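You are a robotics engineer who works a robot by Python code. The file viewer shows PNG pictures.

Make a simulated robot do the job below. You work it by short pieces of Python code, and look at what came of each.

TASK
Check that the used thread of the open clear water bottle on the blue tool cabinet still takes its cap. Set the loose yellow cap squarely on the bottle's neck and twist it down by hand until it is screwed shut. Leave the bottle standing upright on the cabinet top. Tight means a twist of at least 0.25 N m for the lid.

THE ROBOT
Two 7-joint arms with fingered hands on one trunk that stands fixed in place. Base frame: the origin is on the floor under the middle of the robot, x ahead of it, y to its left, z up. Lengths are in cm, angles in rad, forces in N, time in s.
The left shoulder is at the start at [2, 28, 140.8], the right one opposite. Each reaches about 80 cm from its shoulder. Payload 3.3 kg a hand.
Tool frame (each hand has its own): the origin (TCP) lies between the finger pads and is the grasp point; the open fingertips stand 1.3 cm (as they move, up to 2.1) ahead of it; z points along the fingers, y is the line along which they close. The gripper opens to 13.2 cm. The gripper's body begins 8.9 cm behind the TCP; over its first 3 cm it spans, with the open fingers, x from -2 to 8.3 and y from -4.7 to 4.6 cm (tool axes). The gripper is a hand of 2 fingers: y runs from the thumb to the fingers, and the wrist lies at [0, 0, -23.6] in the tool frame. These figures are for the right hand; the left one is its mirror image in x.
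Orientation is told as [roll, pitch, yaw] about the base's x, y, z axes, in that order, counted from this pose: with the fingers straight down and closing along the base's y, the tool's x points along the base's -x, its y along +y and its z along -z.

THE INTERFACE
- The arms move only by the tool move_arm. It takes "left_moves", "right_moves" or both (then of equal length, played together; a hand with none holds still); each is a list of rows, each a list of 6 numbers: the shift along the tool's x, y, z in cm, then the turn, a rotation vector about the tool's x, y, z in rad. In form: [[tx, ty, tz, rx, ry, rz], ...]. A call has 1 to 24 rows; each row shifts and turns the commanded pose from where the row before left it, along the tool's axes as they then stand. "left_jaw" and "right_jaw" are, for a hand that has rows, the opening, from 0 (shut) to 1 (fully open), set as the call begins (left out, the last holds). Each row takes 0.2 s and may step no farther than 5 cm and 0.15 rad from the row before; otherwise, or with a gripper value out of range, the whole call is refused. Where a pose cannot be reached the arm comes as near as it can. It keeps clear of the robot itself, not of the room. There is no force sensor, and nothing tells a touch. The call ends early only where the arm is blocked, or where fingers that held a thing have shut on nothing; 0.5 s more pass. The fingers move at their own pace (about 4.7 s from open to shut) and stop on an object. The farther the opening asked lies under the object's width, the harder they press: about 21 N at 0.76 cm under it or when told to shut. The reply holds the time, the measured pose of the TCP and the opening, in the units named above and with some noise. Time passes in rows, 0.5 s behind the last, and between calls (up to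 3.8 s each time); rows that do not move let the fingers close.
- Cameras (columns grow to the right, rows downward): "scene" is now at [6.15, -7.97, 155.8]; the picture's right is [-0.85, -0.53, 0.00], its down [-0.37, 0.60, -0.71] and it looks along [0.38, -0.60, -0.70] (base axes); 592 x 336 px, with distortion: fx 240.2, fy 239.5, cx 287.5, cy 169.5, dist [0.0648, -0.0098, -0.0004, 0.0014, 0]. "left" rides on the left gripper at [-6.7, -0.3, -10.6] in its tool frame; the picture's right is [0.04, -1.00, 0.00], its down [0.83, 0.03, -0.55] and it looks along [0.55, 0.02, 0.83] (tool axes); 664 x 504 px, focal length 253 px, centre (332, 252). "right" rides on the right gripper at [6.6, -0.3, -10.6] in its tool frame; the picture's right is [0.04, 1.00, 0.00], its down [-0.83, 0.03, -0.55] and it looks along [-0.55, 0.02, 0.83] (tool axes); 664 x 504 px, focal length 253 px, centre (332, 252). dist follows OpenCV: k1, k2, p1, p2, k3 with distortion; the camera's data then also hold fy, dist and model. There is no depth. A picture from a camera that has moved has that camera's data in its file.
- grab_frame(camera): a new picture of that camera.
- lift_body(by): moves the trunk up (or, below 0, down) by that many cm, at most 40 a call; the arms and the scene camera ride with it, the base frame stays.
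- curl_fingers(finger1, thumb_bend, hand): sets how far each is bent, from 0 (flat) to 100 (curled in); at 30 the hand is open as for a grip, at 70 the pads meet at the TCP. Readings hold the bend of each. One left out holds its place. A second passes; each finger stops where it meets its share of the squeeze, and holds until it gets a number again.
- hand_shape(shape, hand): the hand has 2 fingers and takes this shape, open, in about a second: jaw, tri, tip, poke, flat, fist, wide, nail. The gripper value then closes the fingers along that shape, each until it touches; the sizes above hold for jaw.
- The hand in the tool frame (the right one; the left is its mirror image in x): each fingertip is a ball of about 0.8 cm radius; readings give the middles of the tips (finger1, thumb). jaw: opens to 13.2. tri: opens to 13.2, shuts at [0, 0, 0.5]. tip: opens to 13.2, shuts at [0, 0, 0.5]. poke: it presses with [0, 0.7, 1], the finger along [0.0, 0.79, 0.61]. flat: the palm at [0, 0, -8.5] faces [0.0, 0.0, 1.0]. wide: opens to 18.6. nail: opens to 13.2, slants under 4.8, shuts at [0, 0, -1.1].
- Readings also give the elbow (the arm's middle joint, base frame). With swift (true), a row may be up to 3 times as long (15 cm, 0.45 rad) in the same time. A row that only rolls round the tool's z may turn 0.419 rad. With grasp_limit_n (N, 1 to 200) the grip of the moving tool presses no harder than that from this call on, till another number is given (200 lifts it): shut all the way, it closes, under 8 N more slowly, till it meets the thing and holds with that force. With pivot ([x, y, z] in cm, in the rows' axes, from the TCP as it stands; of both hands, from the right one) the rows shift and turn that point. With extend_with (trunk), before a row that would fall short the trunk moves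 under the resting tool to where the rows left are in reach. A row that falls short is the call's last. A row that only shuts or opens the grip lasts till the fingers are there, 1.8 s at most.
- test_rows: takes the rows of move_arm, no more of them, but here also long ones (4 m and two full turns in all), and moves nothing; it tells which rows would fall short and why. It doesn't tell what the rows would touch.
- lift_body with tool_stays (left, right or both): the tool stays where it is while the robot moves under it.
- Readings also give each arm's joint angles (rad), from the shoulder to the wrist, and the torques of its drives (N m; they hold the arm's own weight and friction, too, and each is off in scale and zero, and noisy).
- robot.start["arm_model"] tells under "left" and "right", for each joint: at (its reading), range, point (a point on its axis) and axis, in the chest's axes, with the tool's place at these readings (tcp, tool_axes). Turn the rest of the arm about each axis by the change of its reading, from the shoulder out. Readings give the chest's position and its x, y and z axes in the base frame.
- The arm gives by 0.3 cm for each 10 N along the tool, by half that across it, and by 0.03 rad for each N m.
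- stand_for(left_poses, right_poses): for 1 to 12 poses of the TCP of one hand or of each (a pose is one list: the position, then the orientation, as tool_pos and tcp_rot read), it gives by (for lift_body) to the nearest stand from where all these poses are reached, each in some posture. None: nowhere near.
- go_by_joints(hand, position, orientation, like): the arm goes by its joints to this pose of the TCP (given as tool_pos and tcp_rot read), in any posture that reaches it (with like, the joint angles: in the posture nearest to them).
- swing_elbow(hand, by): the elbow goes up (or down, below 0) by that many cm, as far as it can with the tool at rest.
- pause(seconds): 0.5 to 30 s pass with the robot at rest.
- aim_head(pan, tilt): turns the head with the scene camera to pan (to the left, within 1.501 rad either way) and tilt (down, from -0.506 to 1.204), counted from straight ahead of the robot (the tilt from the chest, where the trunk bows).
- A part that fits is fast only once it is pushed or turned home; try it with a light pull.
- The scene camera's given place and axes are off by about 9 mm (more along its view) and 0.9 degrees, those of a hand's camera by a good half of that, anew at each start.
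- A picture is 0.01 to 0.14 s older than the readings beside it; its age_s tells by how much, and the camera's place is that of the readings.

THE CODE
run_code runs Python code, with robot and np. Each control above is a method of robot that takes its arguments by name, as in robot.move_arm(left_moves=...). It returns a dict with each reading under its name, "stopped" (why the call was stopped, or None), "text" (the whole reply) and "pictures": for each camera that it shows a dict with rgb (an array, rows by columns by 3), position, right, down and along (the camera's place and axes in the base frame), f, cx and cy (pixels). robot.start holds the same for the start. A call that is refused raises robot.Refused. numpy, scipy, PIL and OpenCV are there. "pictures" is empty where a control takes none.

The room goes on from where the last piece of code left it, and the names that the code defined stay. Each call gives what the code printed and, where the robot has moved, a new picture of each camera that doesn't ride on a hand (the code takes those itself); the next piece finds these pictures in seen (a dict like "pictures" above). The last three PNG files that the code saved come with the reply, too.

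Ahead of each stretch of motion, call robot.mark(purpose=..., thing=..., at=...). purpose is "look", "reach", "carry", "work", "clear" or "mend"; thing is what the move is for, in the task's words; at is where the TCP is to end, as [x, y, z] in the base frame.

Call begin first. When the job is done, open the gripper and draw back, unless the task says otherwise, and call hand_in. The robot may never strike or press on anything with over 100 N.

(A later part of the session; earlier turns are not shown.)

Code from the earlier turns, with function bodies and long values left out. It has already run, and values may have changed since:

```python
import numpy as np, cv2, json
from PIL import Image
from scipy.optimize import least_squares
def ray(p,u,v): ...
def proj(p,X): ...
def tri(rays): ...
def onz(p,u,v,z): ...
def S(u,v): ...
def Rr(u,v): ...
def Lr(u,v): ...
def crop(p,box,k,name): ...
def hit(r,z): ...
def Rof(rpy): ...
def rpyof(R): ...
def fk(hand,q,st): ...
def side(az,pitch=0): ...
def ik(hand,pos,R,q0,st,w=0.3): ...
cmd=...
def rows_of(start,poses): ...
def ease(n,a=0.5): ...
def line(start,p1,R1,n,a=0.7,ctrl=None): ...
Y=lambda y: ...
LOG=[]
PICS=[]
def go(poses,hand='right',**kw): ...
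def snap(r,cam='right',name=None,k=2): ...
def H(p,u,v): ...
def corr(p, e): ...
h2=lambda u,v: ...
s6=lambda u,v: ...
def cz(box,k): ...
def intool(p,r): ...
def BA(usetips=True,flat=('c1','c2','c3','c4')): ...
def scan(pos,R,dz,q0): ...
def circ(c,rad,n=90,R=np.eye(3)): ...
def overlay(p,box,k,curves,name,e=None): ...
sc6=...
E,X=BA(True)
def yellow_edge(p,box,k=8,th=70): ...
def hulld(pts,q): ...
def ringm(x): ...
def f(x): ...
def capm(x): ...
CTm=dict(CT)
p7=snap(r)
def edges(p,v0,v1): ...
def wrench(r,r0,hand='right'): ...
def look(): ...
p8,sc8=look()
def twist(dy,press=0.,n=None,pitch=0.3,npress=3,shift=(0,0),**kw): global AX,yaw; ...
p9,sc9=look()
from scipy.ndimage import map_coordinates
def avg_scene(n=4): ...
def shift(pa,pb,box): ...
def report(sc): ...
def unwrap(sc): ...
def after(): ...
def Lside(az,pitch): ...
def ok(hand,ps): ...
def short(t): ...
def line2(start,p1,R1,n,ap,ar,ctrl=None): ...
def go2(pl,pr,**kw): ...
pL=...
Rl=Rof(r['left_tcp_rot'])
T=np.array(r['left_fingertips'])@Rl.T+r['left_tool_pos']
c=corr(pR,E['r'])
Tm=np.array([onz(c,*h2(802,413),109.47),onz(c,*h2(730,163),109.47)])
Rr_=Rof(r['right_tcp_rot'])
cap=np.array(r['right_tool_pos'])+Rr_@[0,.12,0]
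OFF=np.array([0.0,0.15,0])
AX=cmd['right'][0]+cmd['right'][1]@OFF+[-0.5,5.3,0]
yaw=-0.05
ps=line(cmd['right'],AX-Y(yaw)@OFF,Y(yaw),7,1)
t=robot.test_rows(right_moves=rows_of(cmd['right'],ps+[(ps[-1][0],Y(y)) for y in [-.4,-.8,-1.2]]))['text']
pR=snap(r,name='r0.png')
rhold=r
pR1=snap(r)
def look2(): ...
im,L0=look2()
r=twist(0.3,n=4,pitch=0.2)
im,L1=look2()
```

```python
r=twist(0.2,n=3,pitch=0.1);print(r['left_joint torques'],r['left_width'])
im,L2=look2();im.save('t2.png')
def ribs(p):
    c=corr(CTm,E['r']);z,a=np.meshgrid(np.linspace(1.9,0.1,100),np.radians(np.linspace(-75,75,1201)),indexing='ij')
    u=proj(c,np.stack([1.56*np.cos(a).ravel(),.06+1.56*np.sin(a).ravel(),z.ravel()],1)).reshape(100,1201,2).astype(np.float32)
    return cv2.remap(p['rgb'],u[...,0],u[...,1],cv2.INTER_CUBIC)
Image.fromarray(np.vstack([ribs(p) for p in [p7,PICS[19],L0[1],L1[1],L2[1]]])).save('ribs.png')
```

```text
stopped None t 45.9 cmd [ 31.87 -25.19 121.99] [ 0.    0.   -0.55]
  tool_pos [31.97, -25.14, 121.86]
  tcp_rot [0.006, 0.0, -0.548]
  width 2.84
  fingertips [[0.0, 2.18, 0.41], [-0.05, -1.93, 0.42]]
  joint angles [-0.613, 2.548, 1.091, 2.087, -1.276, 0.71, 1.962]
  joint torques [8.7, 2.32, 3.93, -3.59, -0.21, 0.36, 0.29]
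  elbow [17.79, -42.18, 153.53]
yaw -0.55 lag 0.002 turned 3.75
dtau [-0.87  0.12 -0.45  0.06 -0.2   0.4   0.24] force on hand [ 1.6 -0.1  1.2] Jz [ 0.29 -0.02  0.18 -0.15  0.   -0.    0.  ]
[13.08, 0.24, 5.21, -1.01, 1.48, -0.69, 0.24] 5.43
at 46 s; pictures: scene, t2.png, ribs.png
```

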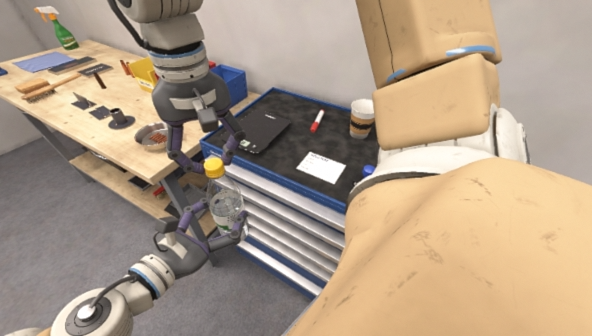

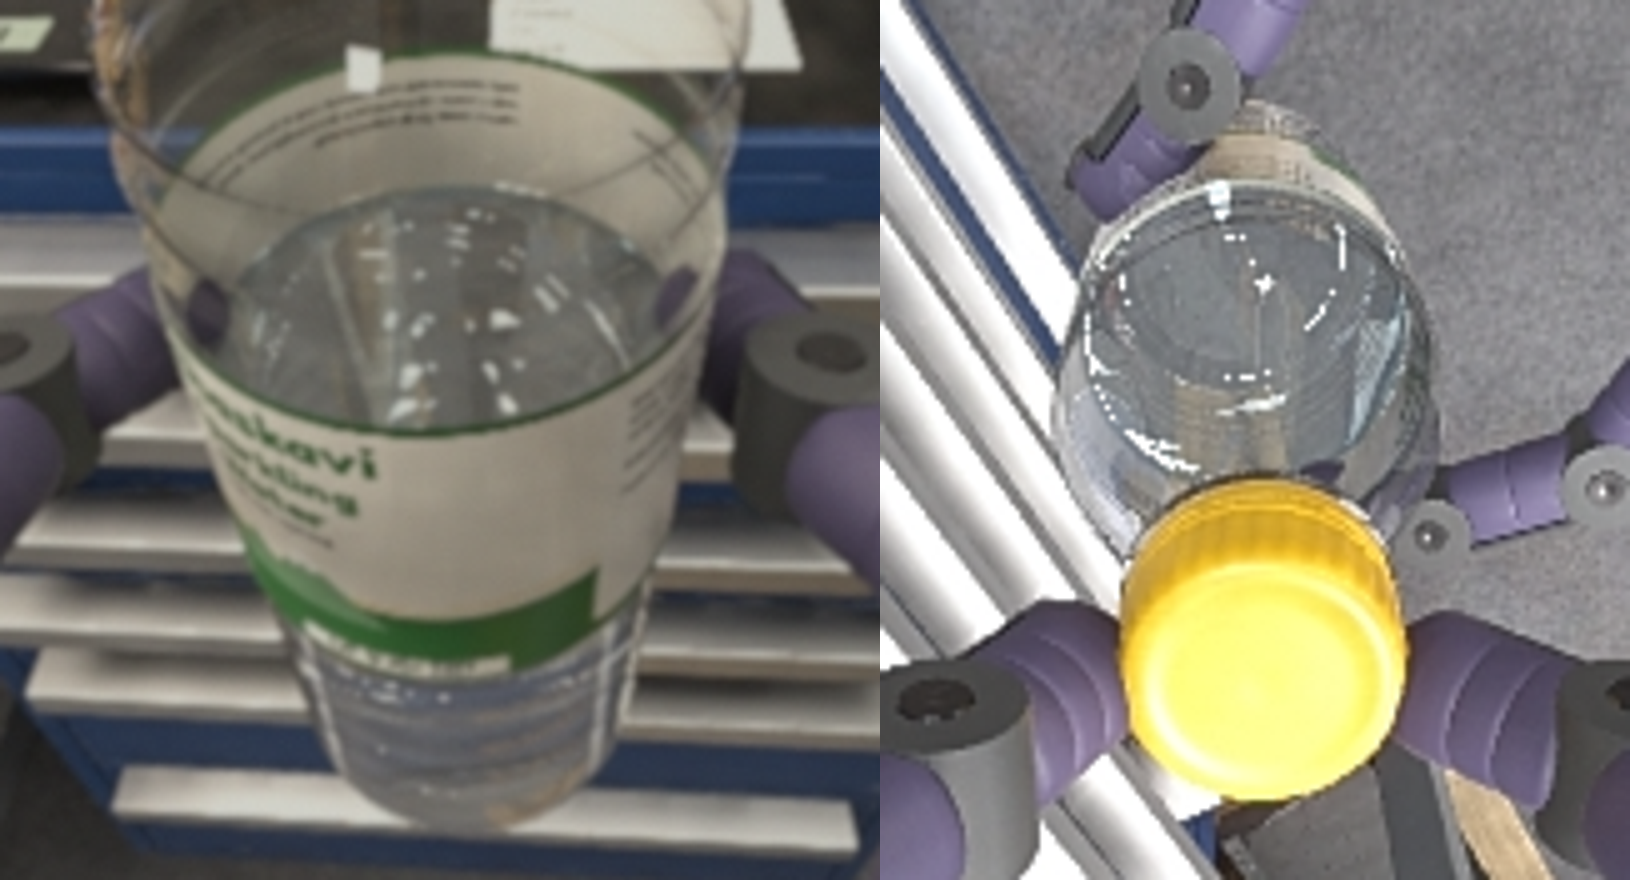

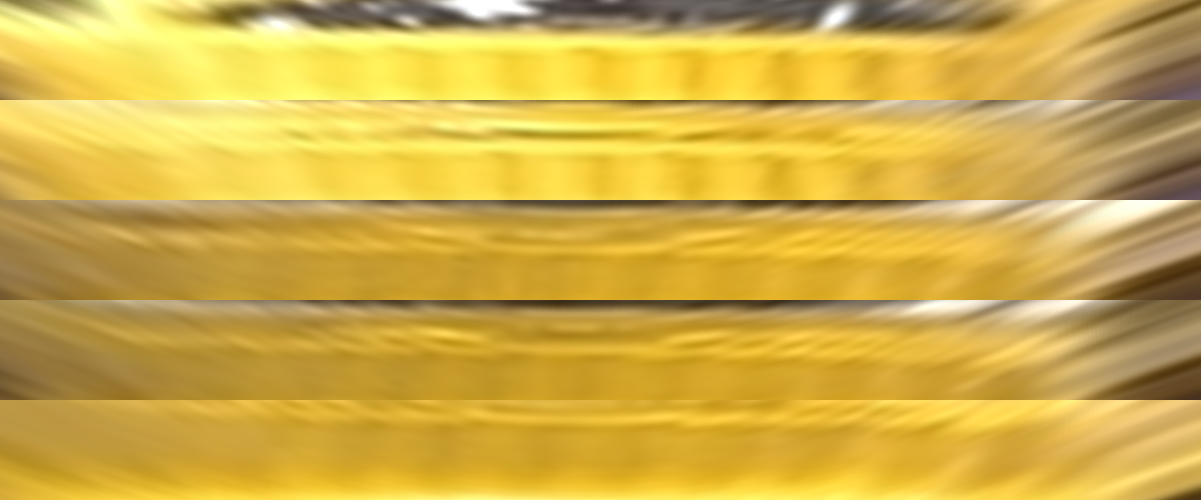

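```python
def avg(cam,n=6):
    ps=[robot.grab_frame(camera=cam)['pictures'][cam] for i in range(n)];p=dict(ps[0]);p['rgb']=np.mean([q['rgb'] for q in ps],0).round().astype(np.uint8);return p
aR=avg('right');aS=avg('scene')
crop(aS,(185,140,255,205),14,'s.png')
ims=[p8,p9,PICS[13],PICS[15],PICS[19],L0[1],L1[1],aR]
tiles=[np.array(Image.fromarray(p['rgb']).crop((305,193,370,233)).resize((780,480),Image.LANCZOS)) for p in ims]
Image.fromarray(np.vstack([np.hstack(tiles[i:i+2]) for i in range(0,8,2)])).save('g.png')
for p in [p7]+ims: print(p['rgb'][194:216,335:342,:2].mean((1,2)).round().astype(int))
```

```text
[106  63 123 236 236 254 196 164 103  82  78 129 152 205 251 237 232 236
 237 237 237 239]
[105 104 107 104 107  86  75 189 226 229 251 213 159 172 244 245 227 233
 235 234 234 235]
[119 123 118 119 105 111  74  76 186 177 172 149  63 152 173 166 174 173
 172 172 173 173]
[122 123 131 124 122 114 196  67  87 233 224 228 250 133 219 240 223 220
 219 220 221 219]
[115 116 116 114 123 122 120 107  88  73 156 238 235 254 212 234 255 237
 237 241 240 240]
[115 113 101  99 105 104 105  78  68 168 218 226 247 181 232 246 225 229
 232 231 231 232]
[192 191 194 125 125 124 111 100  92  82 176 175 187 188 188 214 185 186
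 188 188 189 188]
[127 127 128 129 127 120 105  96  82  72 158 174 180 158 180 208 184 179
 182 182 182 182]
[141 141 142 132  87  89 180 176 192 196 192 219 184 187 188 186 185 185
 192 201 213 224]
at 46 s; pictures: s.png, g.png
```

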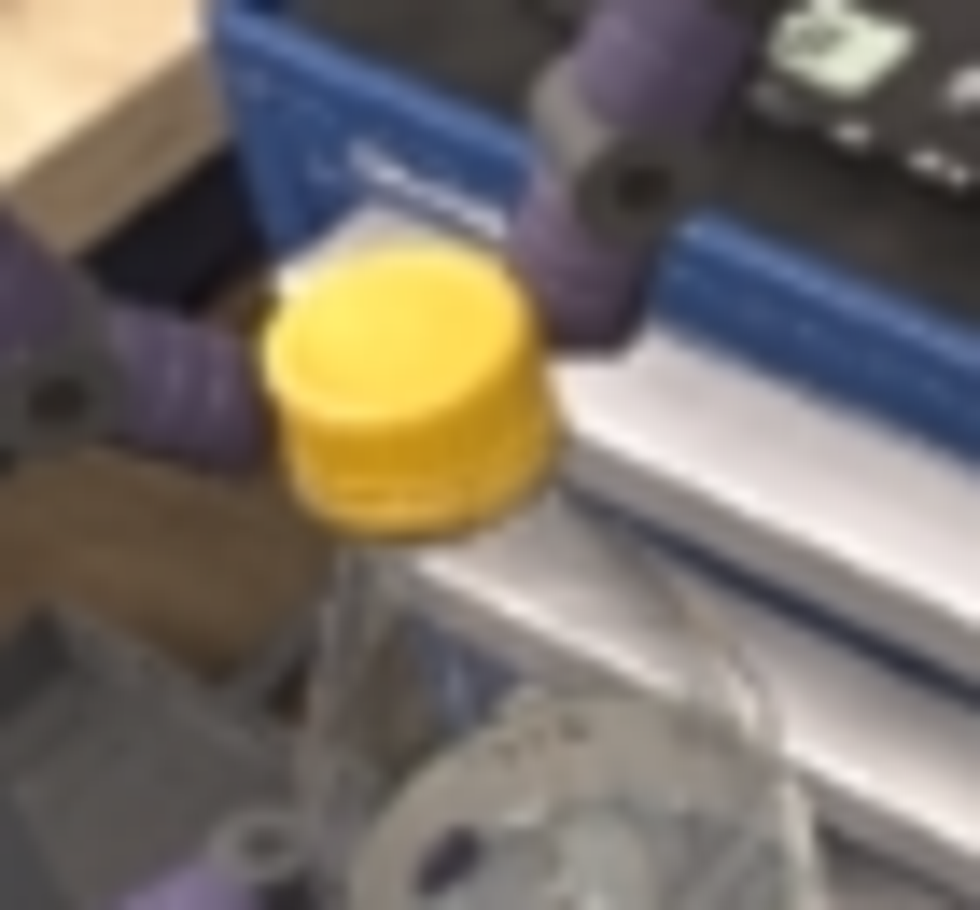

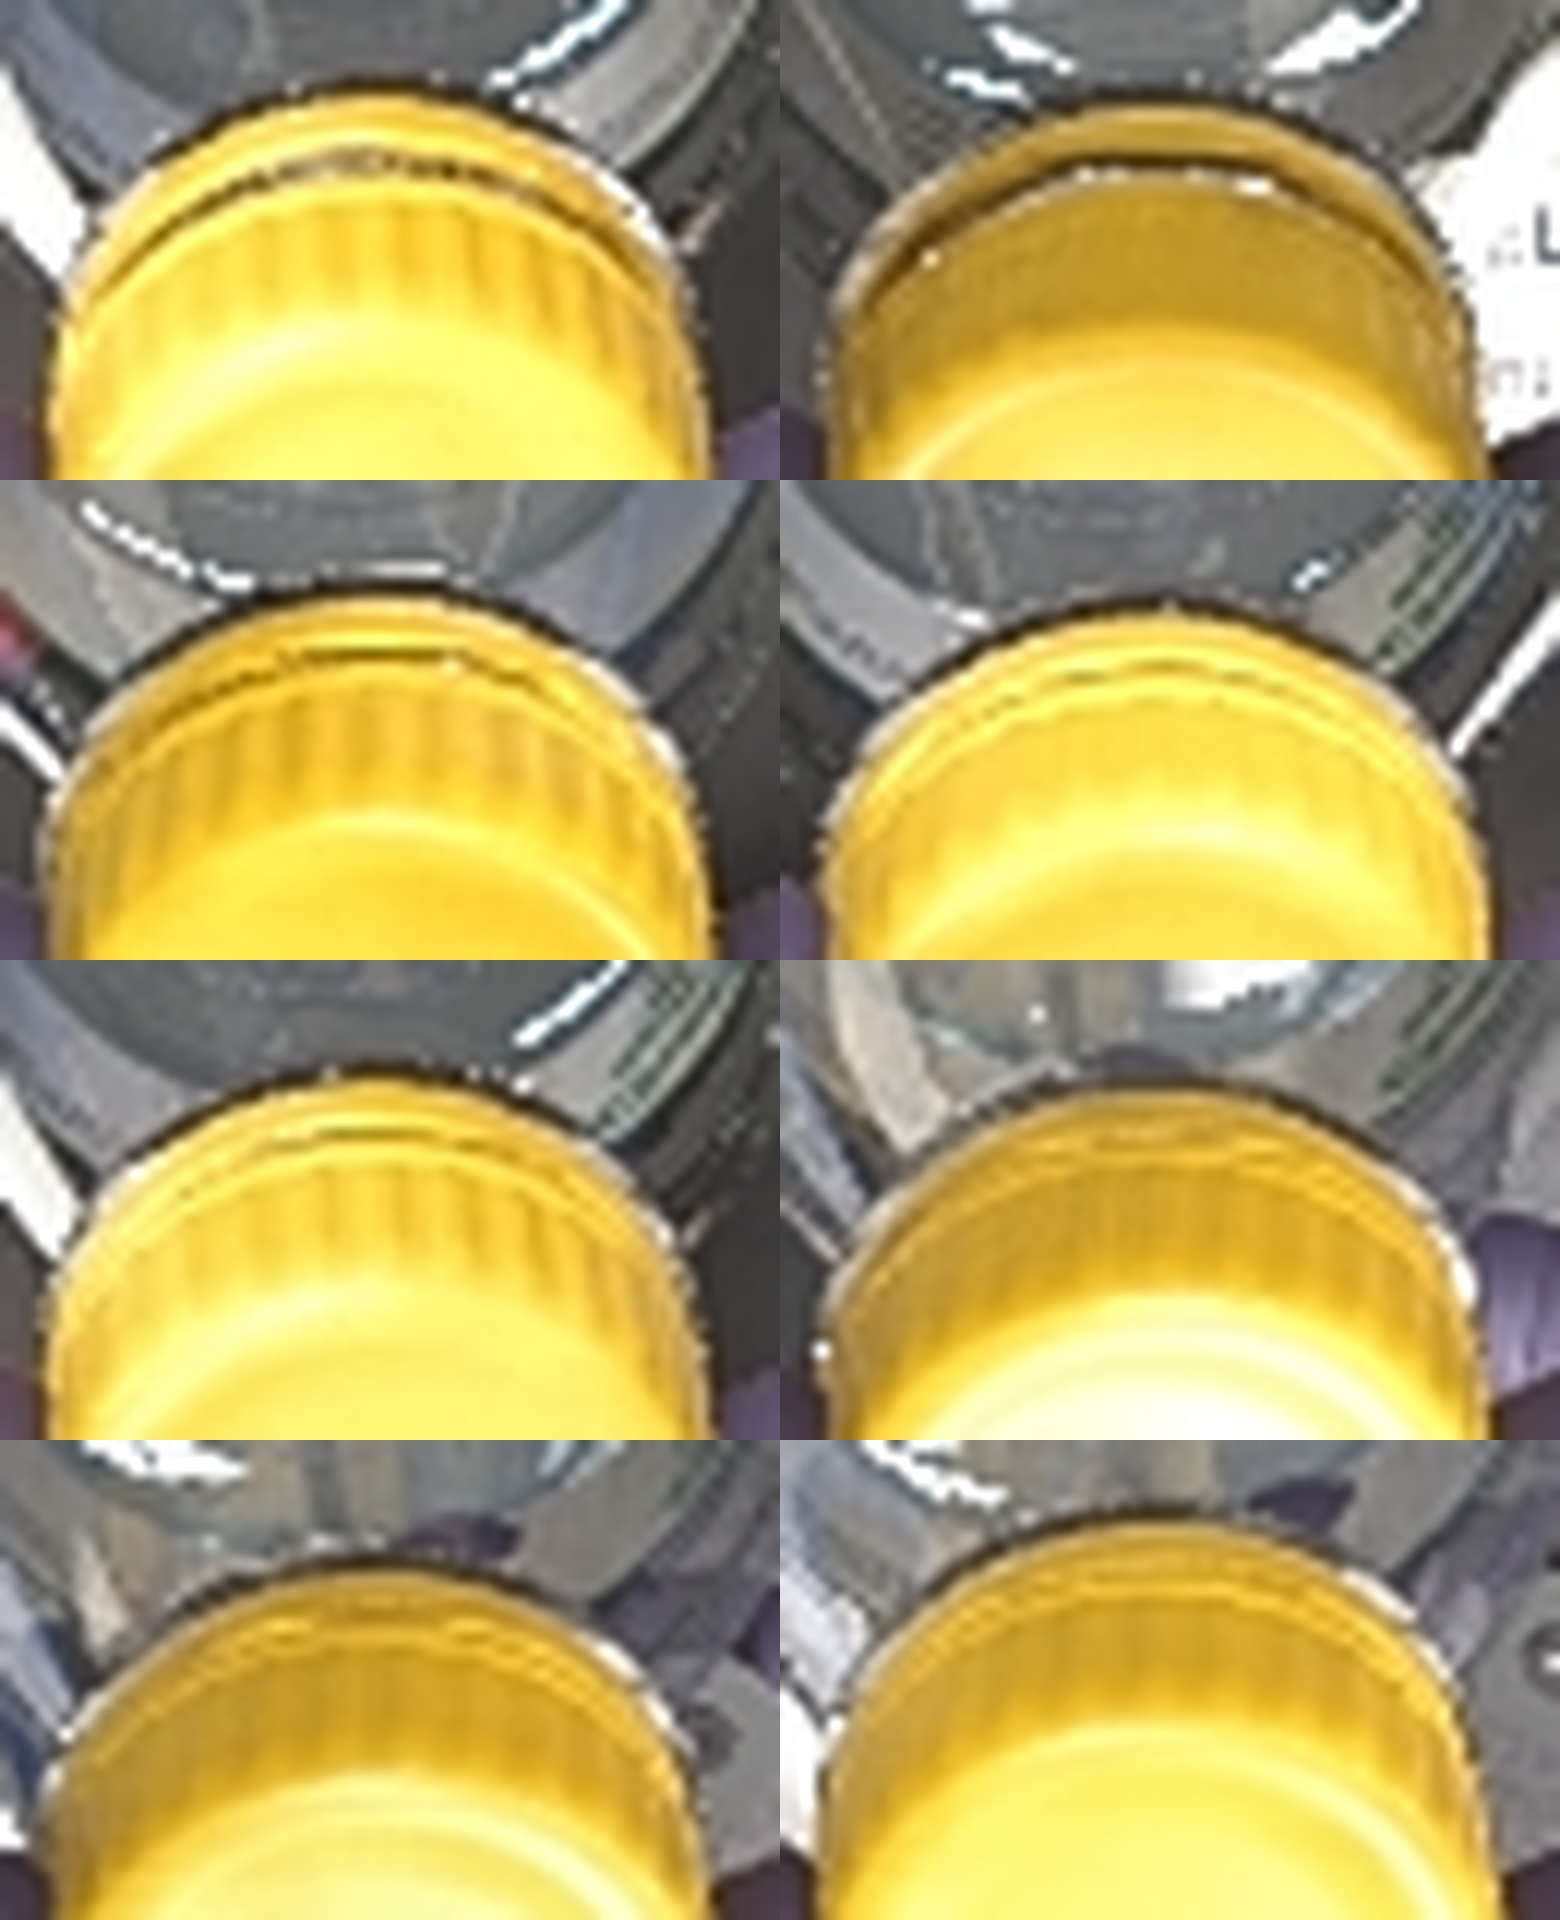

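```python
def capfit(p):
    im=p['rgb'].astype(float);y=(im[...,0]+im[...,1])/2-im[...,2]*0.6
    m=((im[...,0]>150)&(im[...,0]-im[...,2]>45))|((im[...,0]>245)&(im[...,1]>245));mm=np.zeros_like(m);mm[195:272,305:368]=m[195:272,305:368]
    n,l=cv2.connectedComponents(cv2.morphologyEx(mm.astype(np.uint8),cv2.MORPH_OPEN,np.ones((5,5),np.uint8)));mm=(l==l[238,336]).astype(np.float32)
    mm=cv2.GaussianBlur(mm,(0,0),.8);q=[]
    for a in np.radians(np.arange(0,360,6)):
        rr=np.arange(15,45,.1);v=map_coordinates(mm,[234+rr*np.sin(a),336+rr*np.cos(a)],order=1);k=rr[np.argmax(v<.5)];q.append([336+k*np.cos(a),234+k*np.sin(a)])
    q=np.array(q)
    mod=lambda x:np.r_[capm([*x,0,0]),circ(np.array(x)+[0,0,1.9],1.59)]
    o=least_squares(lambda x:hulld(proj(corr(CTm,E['r']),mod(x)),q),[0,0,0],loss='soft_l1',f_scale=.4);return o.x
def phase(p,x):
    c=corr(CTm,E['r']);A=np.linspace(-45,45,361);z,a=np.meshgrid(np.linspace(.45,1.0,12),np.radians(A),indexing='ij')
    u=proj(c,np.stack([x[0]+1.56*np.cos(a).ravel(),x[1]+1.56*np.sin(a).ravel(),x[2]+z.ravel()],1))
    g=map_coordinates(p['rgb'][...,1].astype(float),[u[:,1],u[:,0]],order=3).reshape(12,-1).mean(0)
    g=(g-np.polyval(np.polyfit(A,g,5),A))*np.hanning(len(A))
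    Ns=np.arange(24,44);F=np.array([(g*np.exp(1j*np.radians(A)*N)).sum() for N in Ns]);N=Ns[abs(F).argmax()]
    f=(-g*np.exp(1j*np.radians(A)*32)).sum();return N,round(np.degrees(np.angle(f))/32,1),round(abs(f))
for n,p in zip('p8 p9 10 11 12 lift front L0 L1 L2'.split(),[p8,p9,PICS[13],PICS[15],PICS[17],PICS[19],PICS[22],L0[1],L1[1],aR]):
    x=capfit(p);print(n,x.round(2),phase(p,x))
```

```text
p8 [-0.01  0.04 -0.1 ] (np.int64(32), np.float64(1.7), 1035)
p9 [-0.37  0.09  0.28] (np.int64(27), np.float64(-1.9), 35)
10 [ 0.08  0.03 -0.29] (np.int64(32), np.float64(-5.1), 935)
11 [ 0.04  0.02 -0.34] (np.int64(30), np.float64(-3.0), 171)
12 [ 0.03  0.04 -0.47] (np.int64(32), np.float64(-1.4), 909)
lift [ 0.04  0.01 -0.19] (np.int64(32), np.float64(1.5), 939)
front [ 0.02  0.04 -0.18] (np.int64(32), np.float64(-4.3), 321)
L0 [-0.03  0.04 -0.1 ] (np.int64(32), np.float64(-4.8), 345)
L1 [-0.03  0.04 -0.13] (np.int64(32), np.float64(-1.2), 326)
L2 [ 0.21  0.01 -0.14] (np.int64(32), np.float64(5.4), 344)
at 46 s; pictures: none, as the robot has not moved
```

```python
def both(r,r0,use7=True):
    A=[];b=[];P=np.array(r['right_tool_pos'])
    for hand,sg in [('right',1),('left',-1)]:
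        _,_,pts,ax=fk(hand,r[hand+'_joint angles'],r)
        w=1/np.array([.6,.6,.3,.3,.08,.08,.03 if (use7 or hand=='left') else 100])
        A.append(sg*np.c_[np.cross(ax,(P-pts)/100),ax]*w[:,None]);b.append((np.array(r[hand+'_joint torques'])-r0[hand+'_joint torques'])*w)
    A=np.vstack(A);b=np.concatenate(b);x=np.linalg.lstsq(A,b,rcond=None)[0]
    print(x.round(2),np.sqrt(np.diag(np.linalg.inv(A.T@A))).round(2),(A@x-b).round(1))
for k in [-2,-1]:
    for u in [True,False]: both(LOG[k],rhold,u)
print(fk('left',r['left_joint angles'],r)[3].round(2))
print([x['right_joint torques'][6] for x in LOG])
aL=avg('left');print(shift(L0[0],L1[0],(440,110,590,230)),shift(L0[0],L2[0],(440,110,590,230)),shift(L0[0],aL,(440,110,590,230)),capfit(L2[1]))
```

```text
[-0.14  0.12 -0.89  0.06  0.03 -0.32] [0.19 0.61 0.64 0.18 0.03 0.03] [ 0.1 -1.9 -0.3  0.7  0.1  0.1  0.   0.3 -0.6  0.2  0.7 -0.2 -0.1  0.1]
[-0.13  0.13 -0.9   0.06  0.03 -0.32] [0.26 0.69 0.65 0.18 0.03 0.11] [ 0.1 -1.9 -0.3  0.7  0.1  0.1  0.   0.3 -0.6  0.2  0.7 -0.2 -0.1  0. ]
[-1.4   0.04 -0.54  0.01  0.04 -0.23] [0.19 0.61 0.64 0.18 0.03 0.03] [ 0.8 -0.4  0.4  0.7 -0.  -0.3 -0.1 -0.6  0.1  0.5 -0.1 -0.1 -0.4 -0.2]
[-1.46 -0.06 -0.5   0.01  0.04 -0.2 ] [0.26 0.69 0.65 0.18 0.03 0.11] [ 0.9 -0.4  0.4  0.8 -0.  -0.2 -0.  -0.6  0.1  0.4 -0.1 -0.  -0.2 -0.1]
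[[ 0.   -1.    0.  ]
 [ 0.01  0.    1.  ]
 [-0.97  0.26  0.01]
 [ 0.19  0.74 -0.65]
 [-0.98  0.19 -0.08]
 [ 0.12  0.21 -0.97]
 [-0.06  0.98  0.2 ]]
[0.06, 0.01, 0.05, 0.04, 0.05, 0.0, 0.04, 0.03, 0.07, 0.11, 0.11, 0.13, 0.16, 0.19, 0.02, 0.04, 0.06, 0.05, 0.37, 0.29]
[-2.36 -0.9 ] [-2.5  -0.94] [-2.5  -0.94] [ 0.21291498  0.00789765 -0.14719258]
at 46 s; pictures: none, as the robot has not moved
```

```python
robot.mark(purpose='clear',thing='water bottle',at=[32,-25,109.5])
r=go([tuple(cmd['left'])],hand='left',left_jaw=0.72);print(r['right_width'],r['right_tool_pos'],r['right_joint torques'])
im,L3=look2();im.save('t3.png');print(capfit(L3[1]))
back=line2(cmd['right'],[33.95,-69.55,118.6],Y(-1.54),24,1,1,ctrl=[34.2,-64,124])
print(robot.test_rows(right_moves=rows_of(cmd['right'],back))['text'])
print(np.array([p for p,_ in back]).round(1))
```

```text
stopped None t 47.3 cmd [ 32.  -25.  109.5] [-0.    -1.371 -1.5  ]
  tool_pos [32.0, -24.71, 109.61]
  tcp_rot [-0.016, -1.37, -1.488]
  width 9.31
  fingertips [[0.04, 5.69, 0.54], [0.08, -5.65, 0.41]]
  joint angles [1.56, -0.262, -2.438, 1.459, 0.639, -0.237, -3.019]
  joint torques [12.16, -0.55, 5.11, -0.49, 1.38, -0.14, 0.06]
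  elbow [29.74, 18.53, 130.74]
2.83 [31.94, -25.16, 121.83] [9.76, 2.8, 4.59, -3.73, 0.09, -0.02, 0.04]
[ 0.31556293 -0.03064932 -0.20643516]
every row is in reach
right fingertips at the last pose, as now bent (base frame): [[36.2, -69.5, 118.0], [32.1, -69.6, 118.0]]
[[ 31.9 -25.5 122. ]
 [ 32.  -26.5 122.1]
 [ 32.  -28.1 122.1]
 [ 32.2 -30.2 122.2]
 [ 32.3 -32.9 122.3]
 [ 32.5 -35.8 122.4]
 [ 32.7 -39.1 122.5]
 [ 32.9 -42.5 122.5]
 [ 33.1 -46.  122.5]
 [ 33.2 -49.4 122.5]
 [ 33.4 -52.6 122.3]
 [ 33.6 -55.7 122.1]
 [ 33.7 -58.4 121.9]
 [ 33.8 -60.9 121.6]
 [ 33.9 -63.  121.2]
 [ 33.9 -64.7 120.8]
 [ 33.9 -66.1 120.4]
 [ 34.  -67.2 120. ]
 [ 34.  -68.  119.6]
 [ 34.  -68.7 119.3]
 [ 34.  -69.1 119. ]
 [ 34.  -69.4 118.8]
 [ 34.  -69.5 118.6]
 [ 34.  -69.6 118.6]]
at 47 s; pictures: scene, t3.png
```

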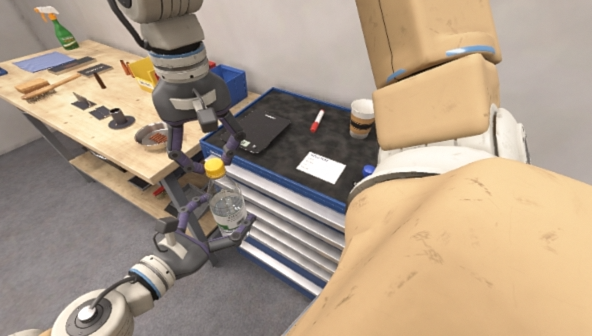

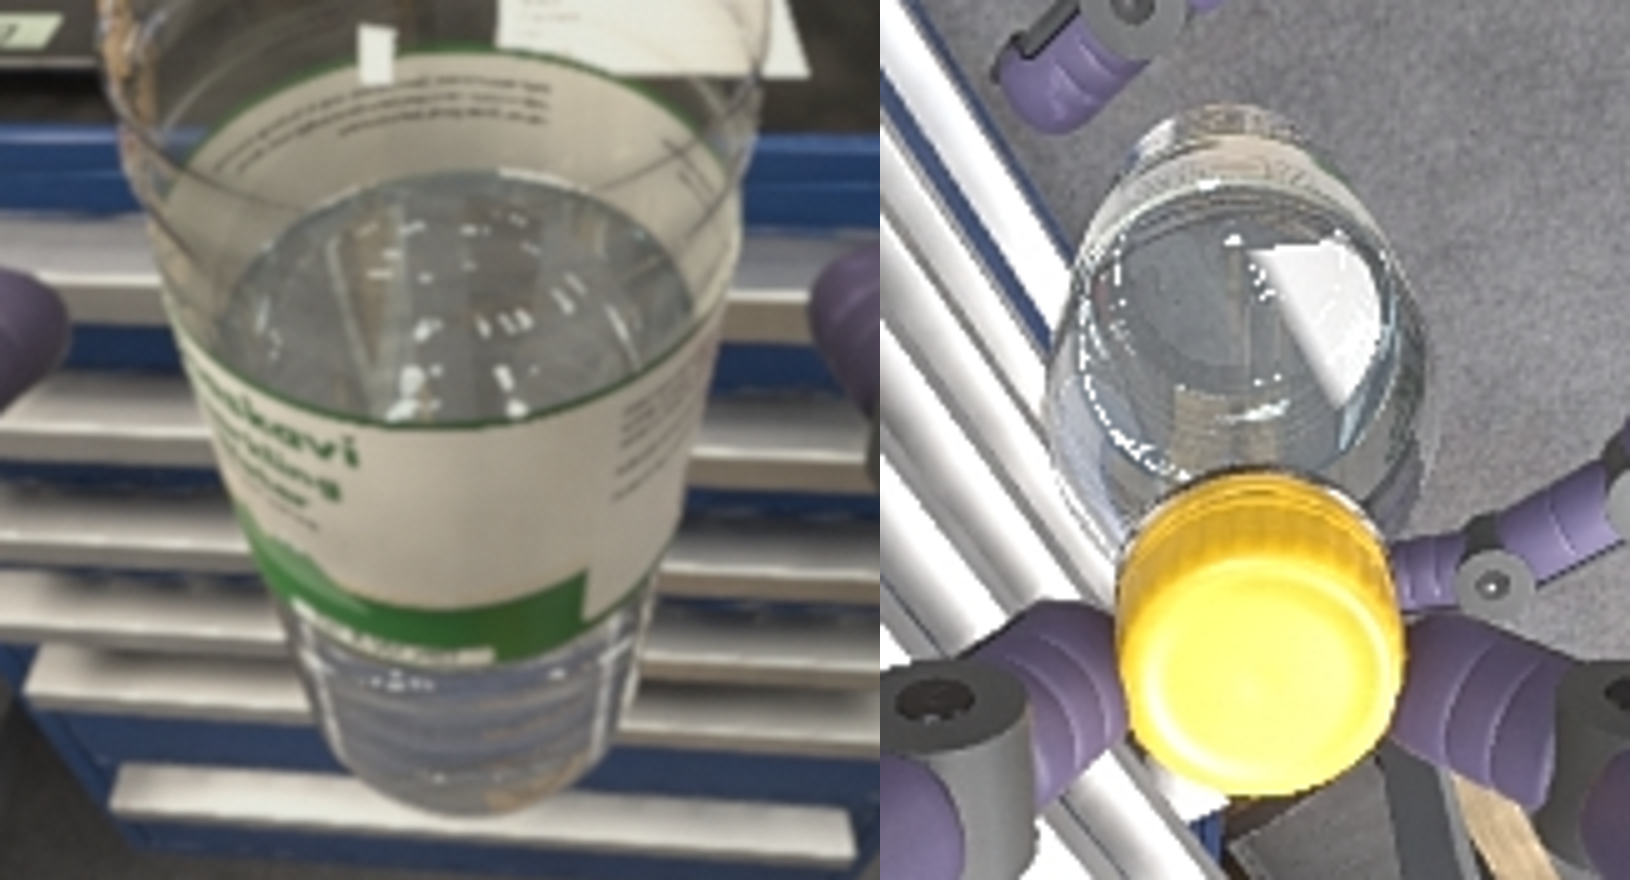

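```python
im,L4=look2();x4=capfit(L4[1]);print(x4,shift(L3[1],L4[1],(310,195,362,266)))
assert x4[0]<0.36
robot.mark(purpose='carry',thing='water bottle',at=[34.0,-69.7,117.4])
r=go(line2(cmd['right'],[34.0,-69.7,118.4],Y(-1.5),22,1,1,ctrl=[34.2,-64,124]));rfree=r
after();print(capfit(PICS[-2]))
```

```text
[ 0.32721523 -0.03182589 -0.22893089] [-0.   -0.01]
stopped None t 52.4 cmd [ 34.  -69.7 118.4] [ 0.   0.  -1.5]
  tool_pos [34.24, -69.92, 118.3]
  tcp_rot [0.002, 0.0, -1.5]
  width 2.78
  fingertips [[0.0, 2.18, 0.41], [-0.05, -1.93, 0.42]]
  joint angles [-0.909, 2.388, -0.286, 0.606, -0.902, 1.344, 1.4]
  joint torques [11.38, 9.46, 0.48, -5.15, -0.04, -0.13, 0.01]
  elbow [20.13, -48.72, 143.72]
pic 26 [ 33.37 -63.24 128.84] [ 0.0635 -0.5501 -0.8327]
pic 27 [  6.5   -8.19 148.27] [ 0.375  -0.6022 -0.7047]
bg [ 0.15 -0.24] neck [-0.75 -2.13] shoulder [-0.56 -2.13] base [ 0.01 -1.71]
["right joints allow a turn about the tool's z of: [1.745, -6.109]"]
[ 0.36199038 -0.0287537  -0.23099566]
at 52 s; pictures: scene, ab.png, u.png
```

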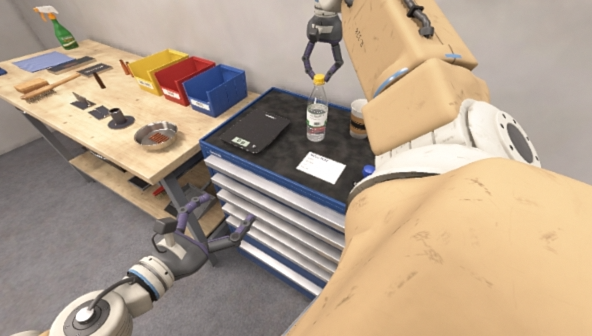

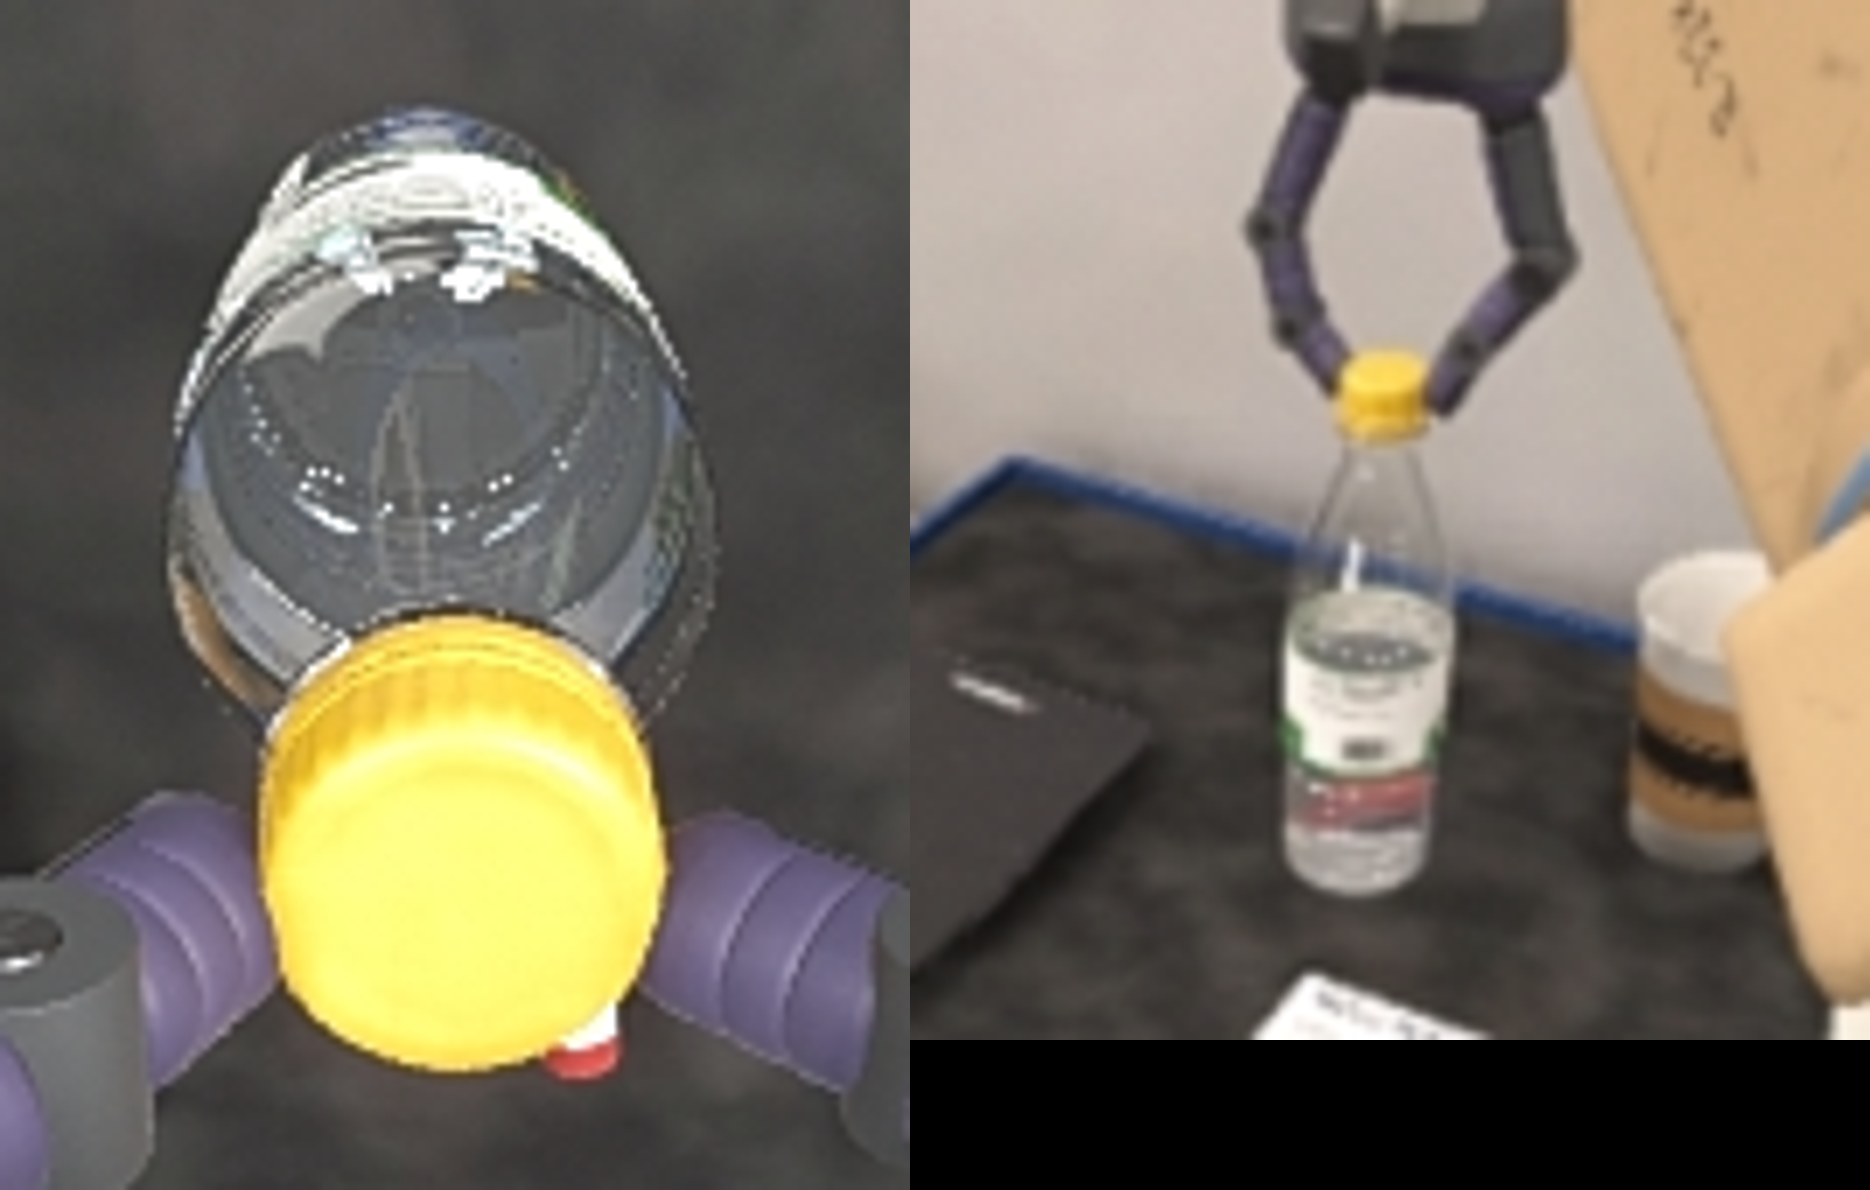

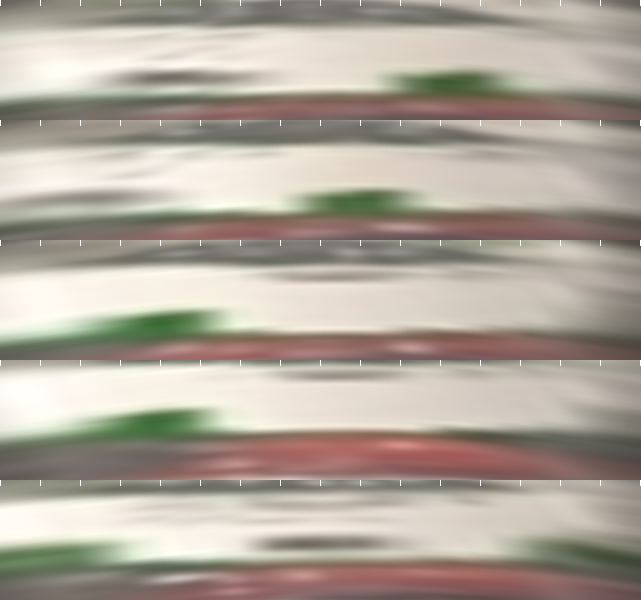

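```python
r=go(line(cmd['right'],[33.95,-69.7,117.45],Y(-1.5),4,1));wrench(r,LOG[7]);after()
```

```text
stopped None t 53.6 cmd [ 33.95 -69.7  117.45] [ 0.   0.  -1.5]
  tool_pos [34.09, -69.87, 117.53]
  tcp_rot [0.004, 0.0, -1.5]
  width 2.78
  fingertips [[0.0, 2.18, 0.41], [-0.05, -1.93, 0.42]]
  joint angles [-0.908, 2.375, -0.253, 0.628, -0.92, 1.302, 1.391]
  joint torques [9.34, 7.69, 0.63, -4.16, 0.21, 0.18, 0.06]
  elbow [20.18, -48.84, 143.38]
dtau [-0.59 -3.24  0.43  0.88  0.21  0.28  0.03] force on hand [-1.2 -0.7  5.7] Jz [ 0.32  0.25 -0.02 -0.24  0.   -0.    0.  ]
pic 28 [ 33.26 -63.05 128.07] [ 0.0647 -0.5494 -0.8331]
pic 29 [  6.43  -8.09 148.29] [ 0.3754 -0.6028 -0.7041]
bg [ 0.19 -0.17] neck [-0.65 -0.29] shoulder [-0.29 -0.11] base [ 0.49 -0.07]
["right joints allow a turn about the tool's z of: [1.745, -6.109]"]
at 54 s; pictures: scene, ab.png, u.png
```

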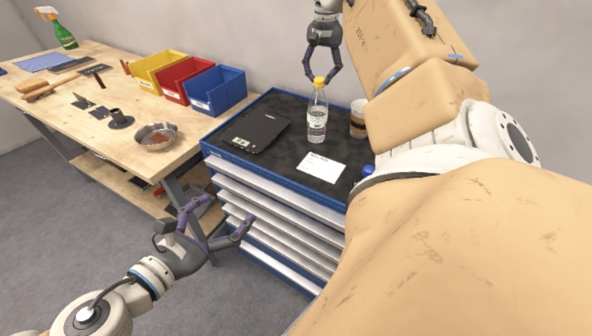

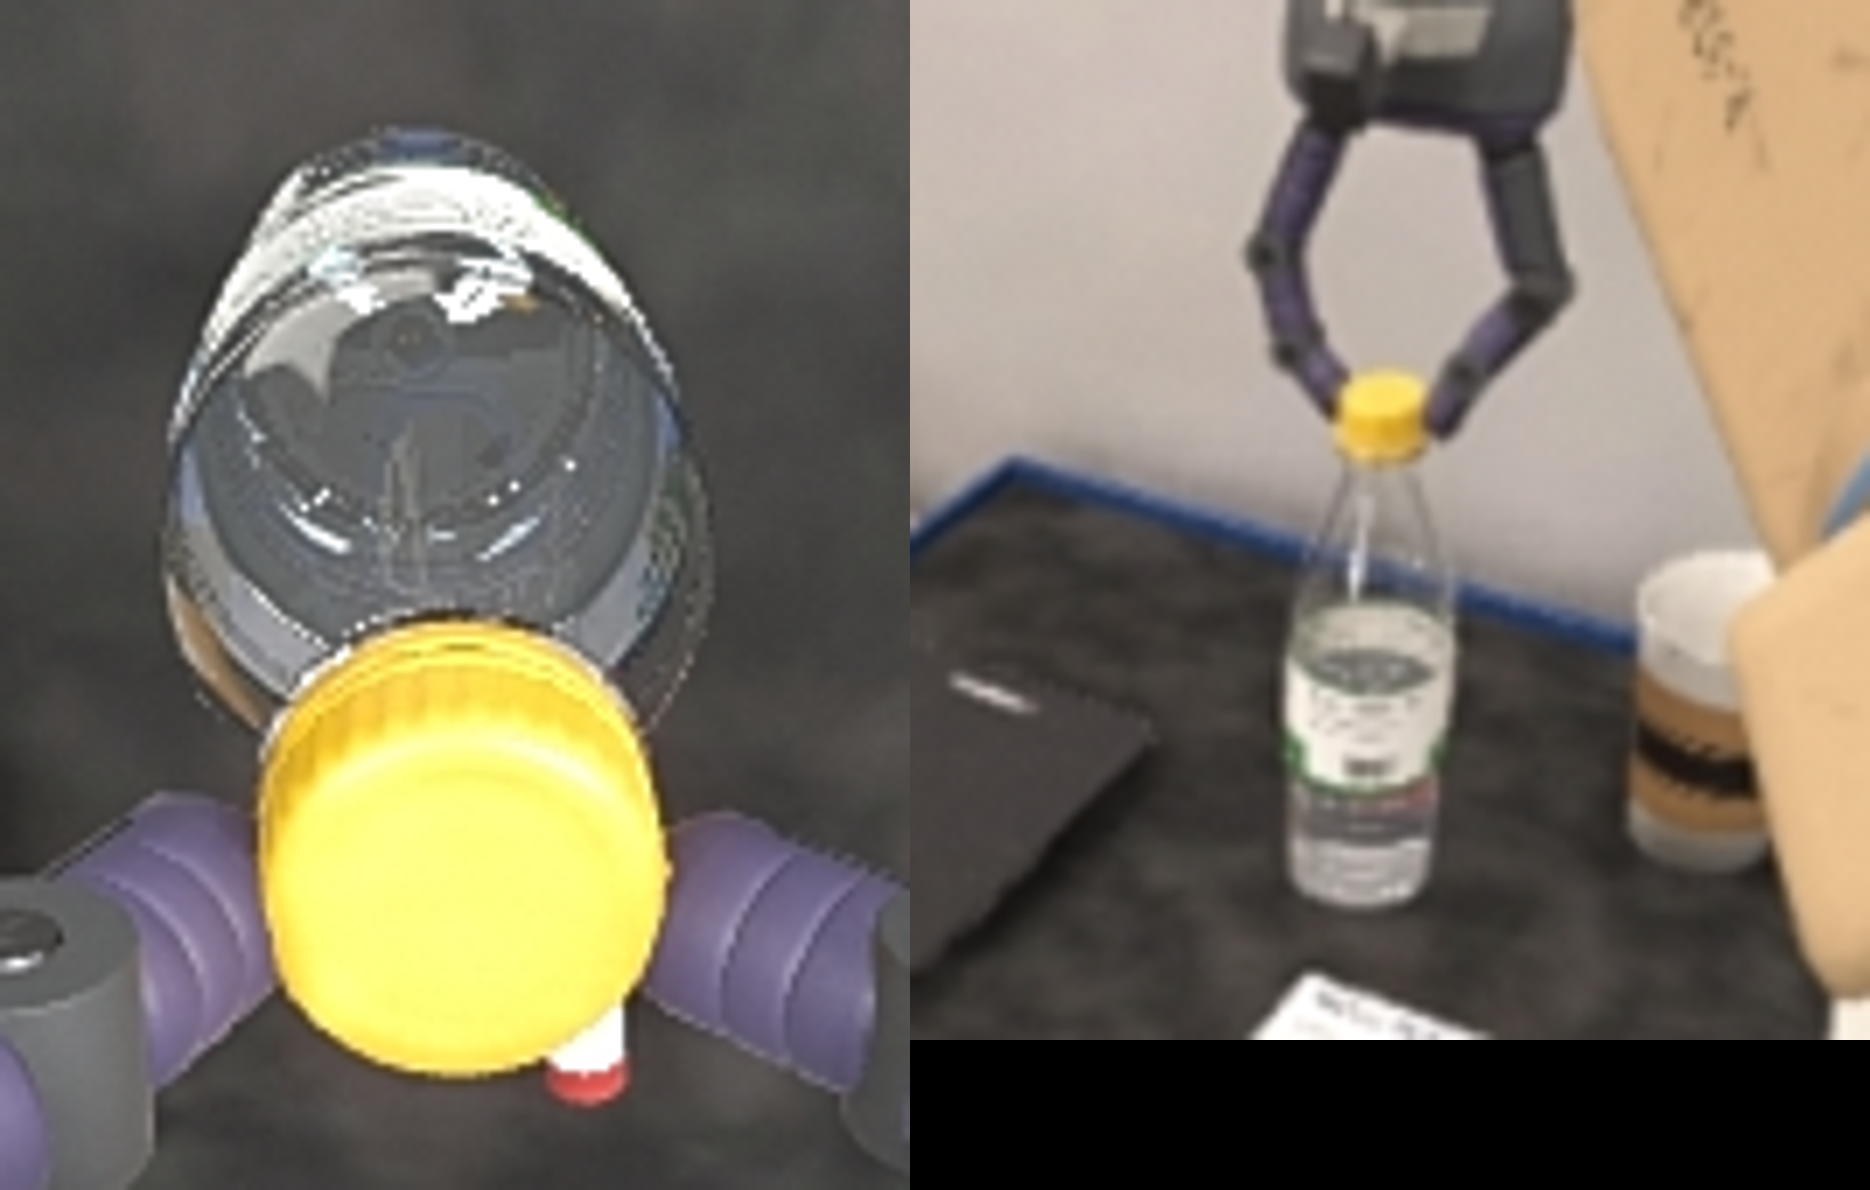

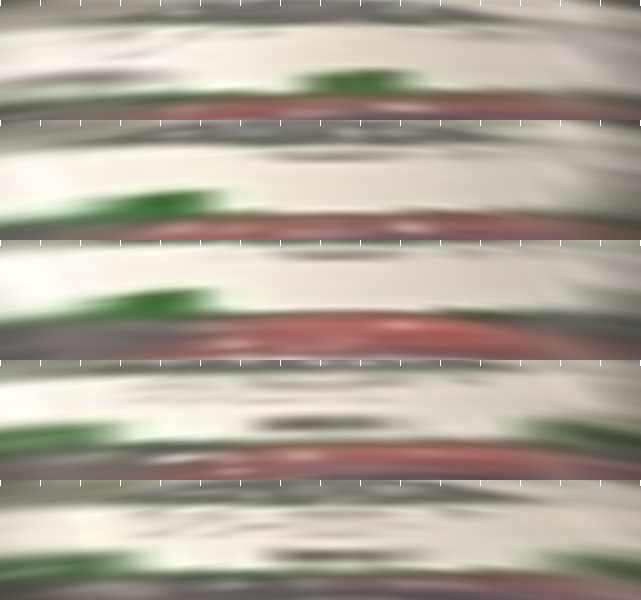

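```python
ps=[tuple(cmd['right'])]*6+line(cmd['right'],[30,-54,127],Y(-1.5),11,1,ctrl=[33.6,-66,124.5])
t=robot.test_rows(right_moves=rows_of(cmd['right'],ps))['text'];print(t);assert t.startswith('every')
robot.mark(purpose='clear',thing='water bottle',at=[30,-54,127])
r=go(ps,right_jaw=0.75)
pf=snap(r);aL=avg('left');crop(aL,(150,0,520,220),4,'left.png');aS=avg('scene');report(aS)
Image.fromarray(np.hstack([np.array(Image.fromarray(p['rgb']).crop((215,60,385,195)).resize((850,675),Image.BICUBIC)) for p in [sc6,aS]])).save('cmp.png')
```

```text
every row is in reach
right fingertips at the last pose, as now bent (base frame): [[32.2, -53.9, 126.5], [28.1, -54.2, 126.4]]
stopped None t 58.6 cmd [ 30. -54. 127.] [ 0.   0.  -1.5]
  tool_pos [29.84, -54.04, 126.76]
  tcp_rot [0.004, -0.001, -1.501]
  width 9.53
  fingertips [[0.03, 5.68, 0.57], [-0.01, -5.78, 0.56]]
  joint angles [-0.159, 2.506, -0.044, 1.539, -1.288, 0.922, 1.674]
  joint torques [6.32, 9.08, 3.04, -4.07, 0.05, 0.05, 0.0]
  elbow [8.73, -45.29, 155.71]
pic 30 [ 29.19 -47.31 137.33] [ 0.0636 -0.5501 -0.8327]
bg [ 0.18 -0.07] neck [0.58 0.31] shoulder [ 0.5  -0.02] base [ 0.44 -0.  ]
at 59 s; pictures: scene, right.png, left.png, cmp.png
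```

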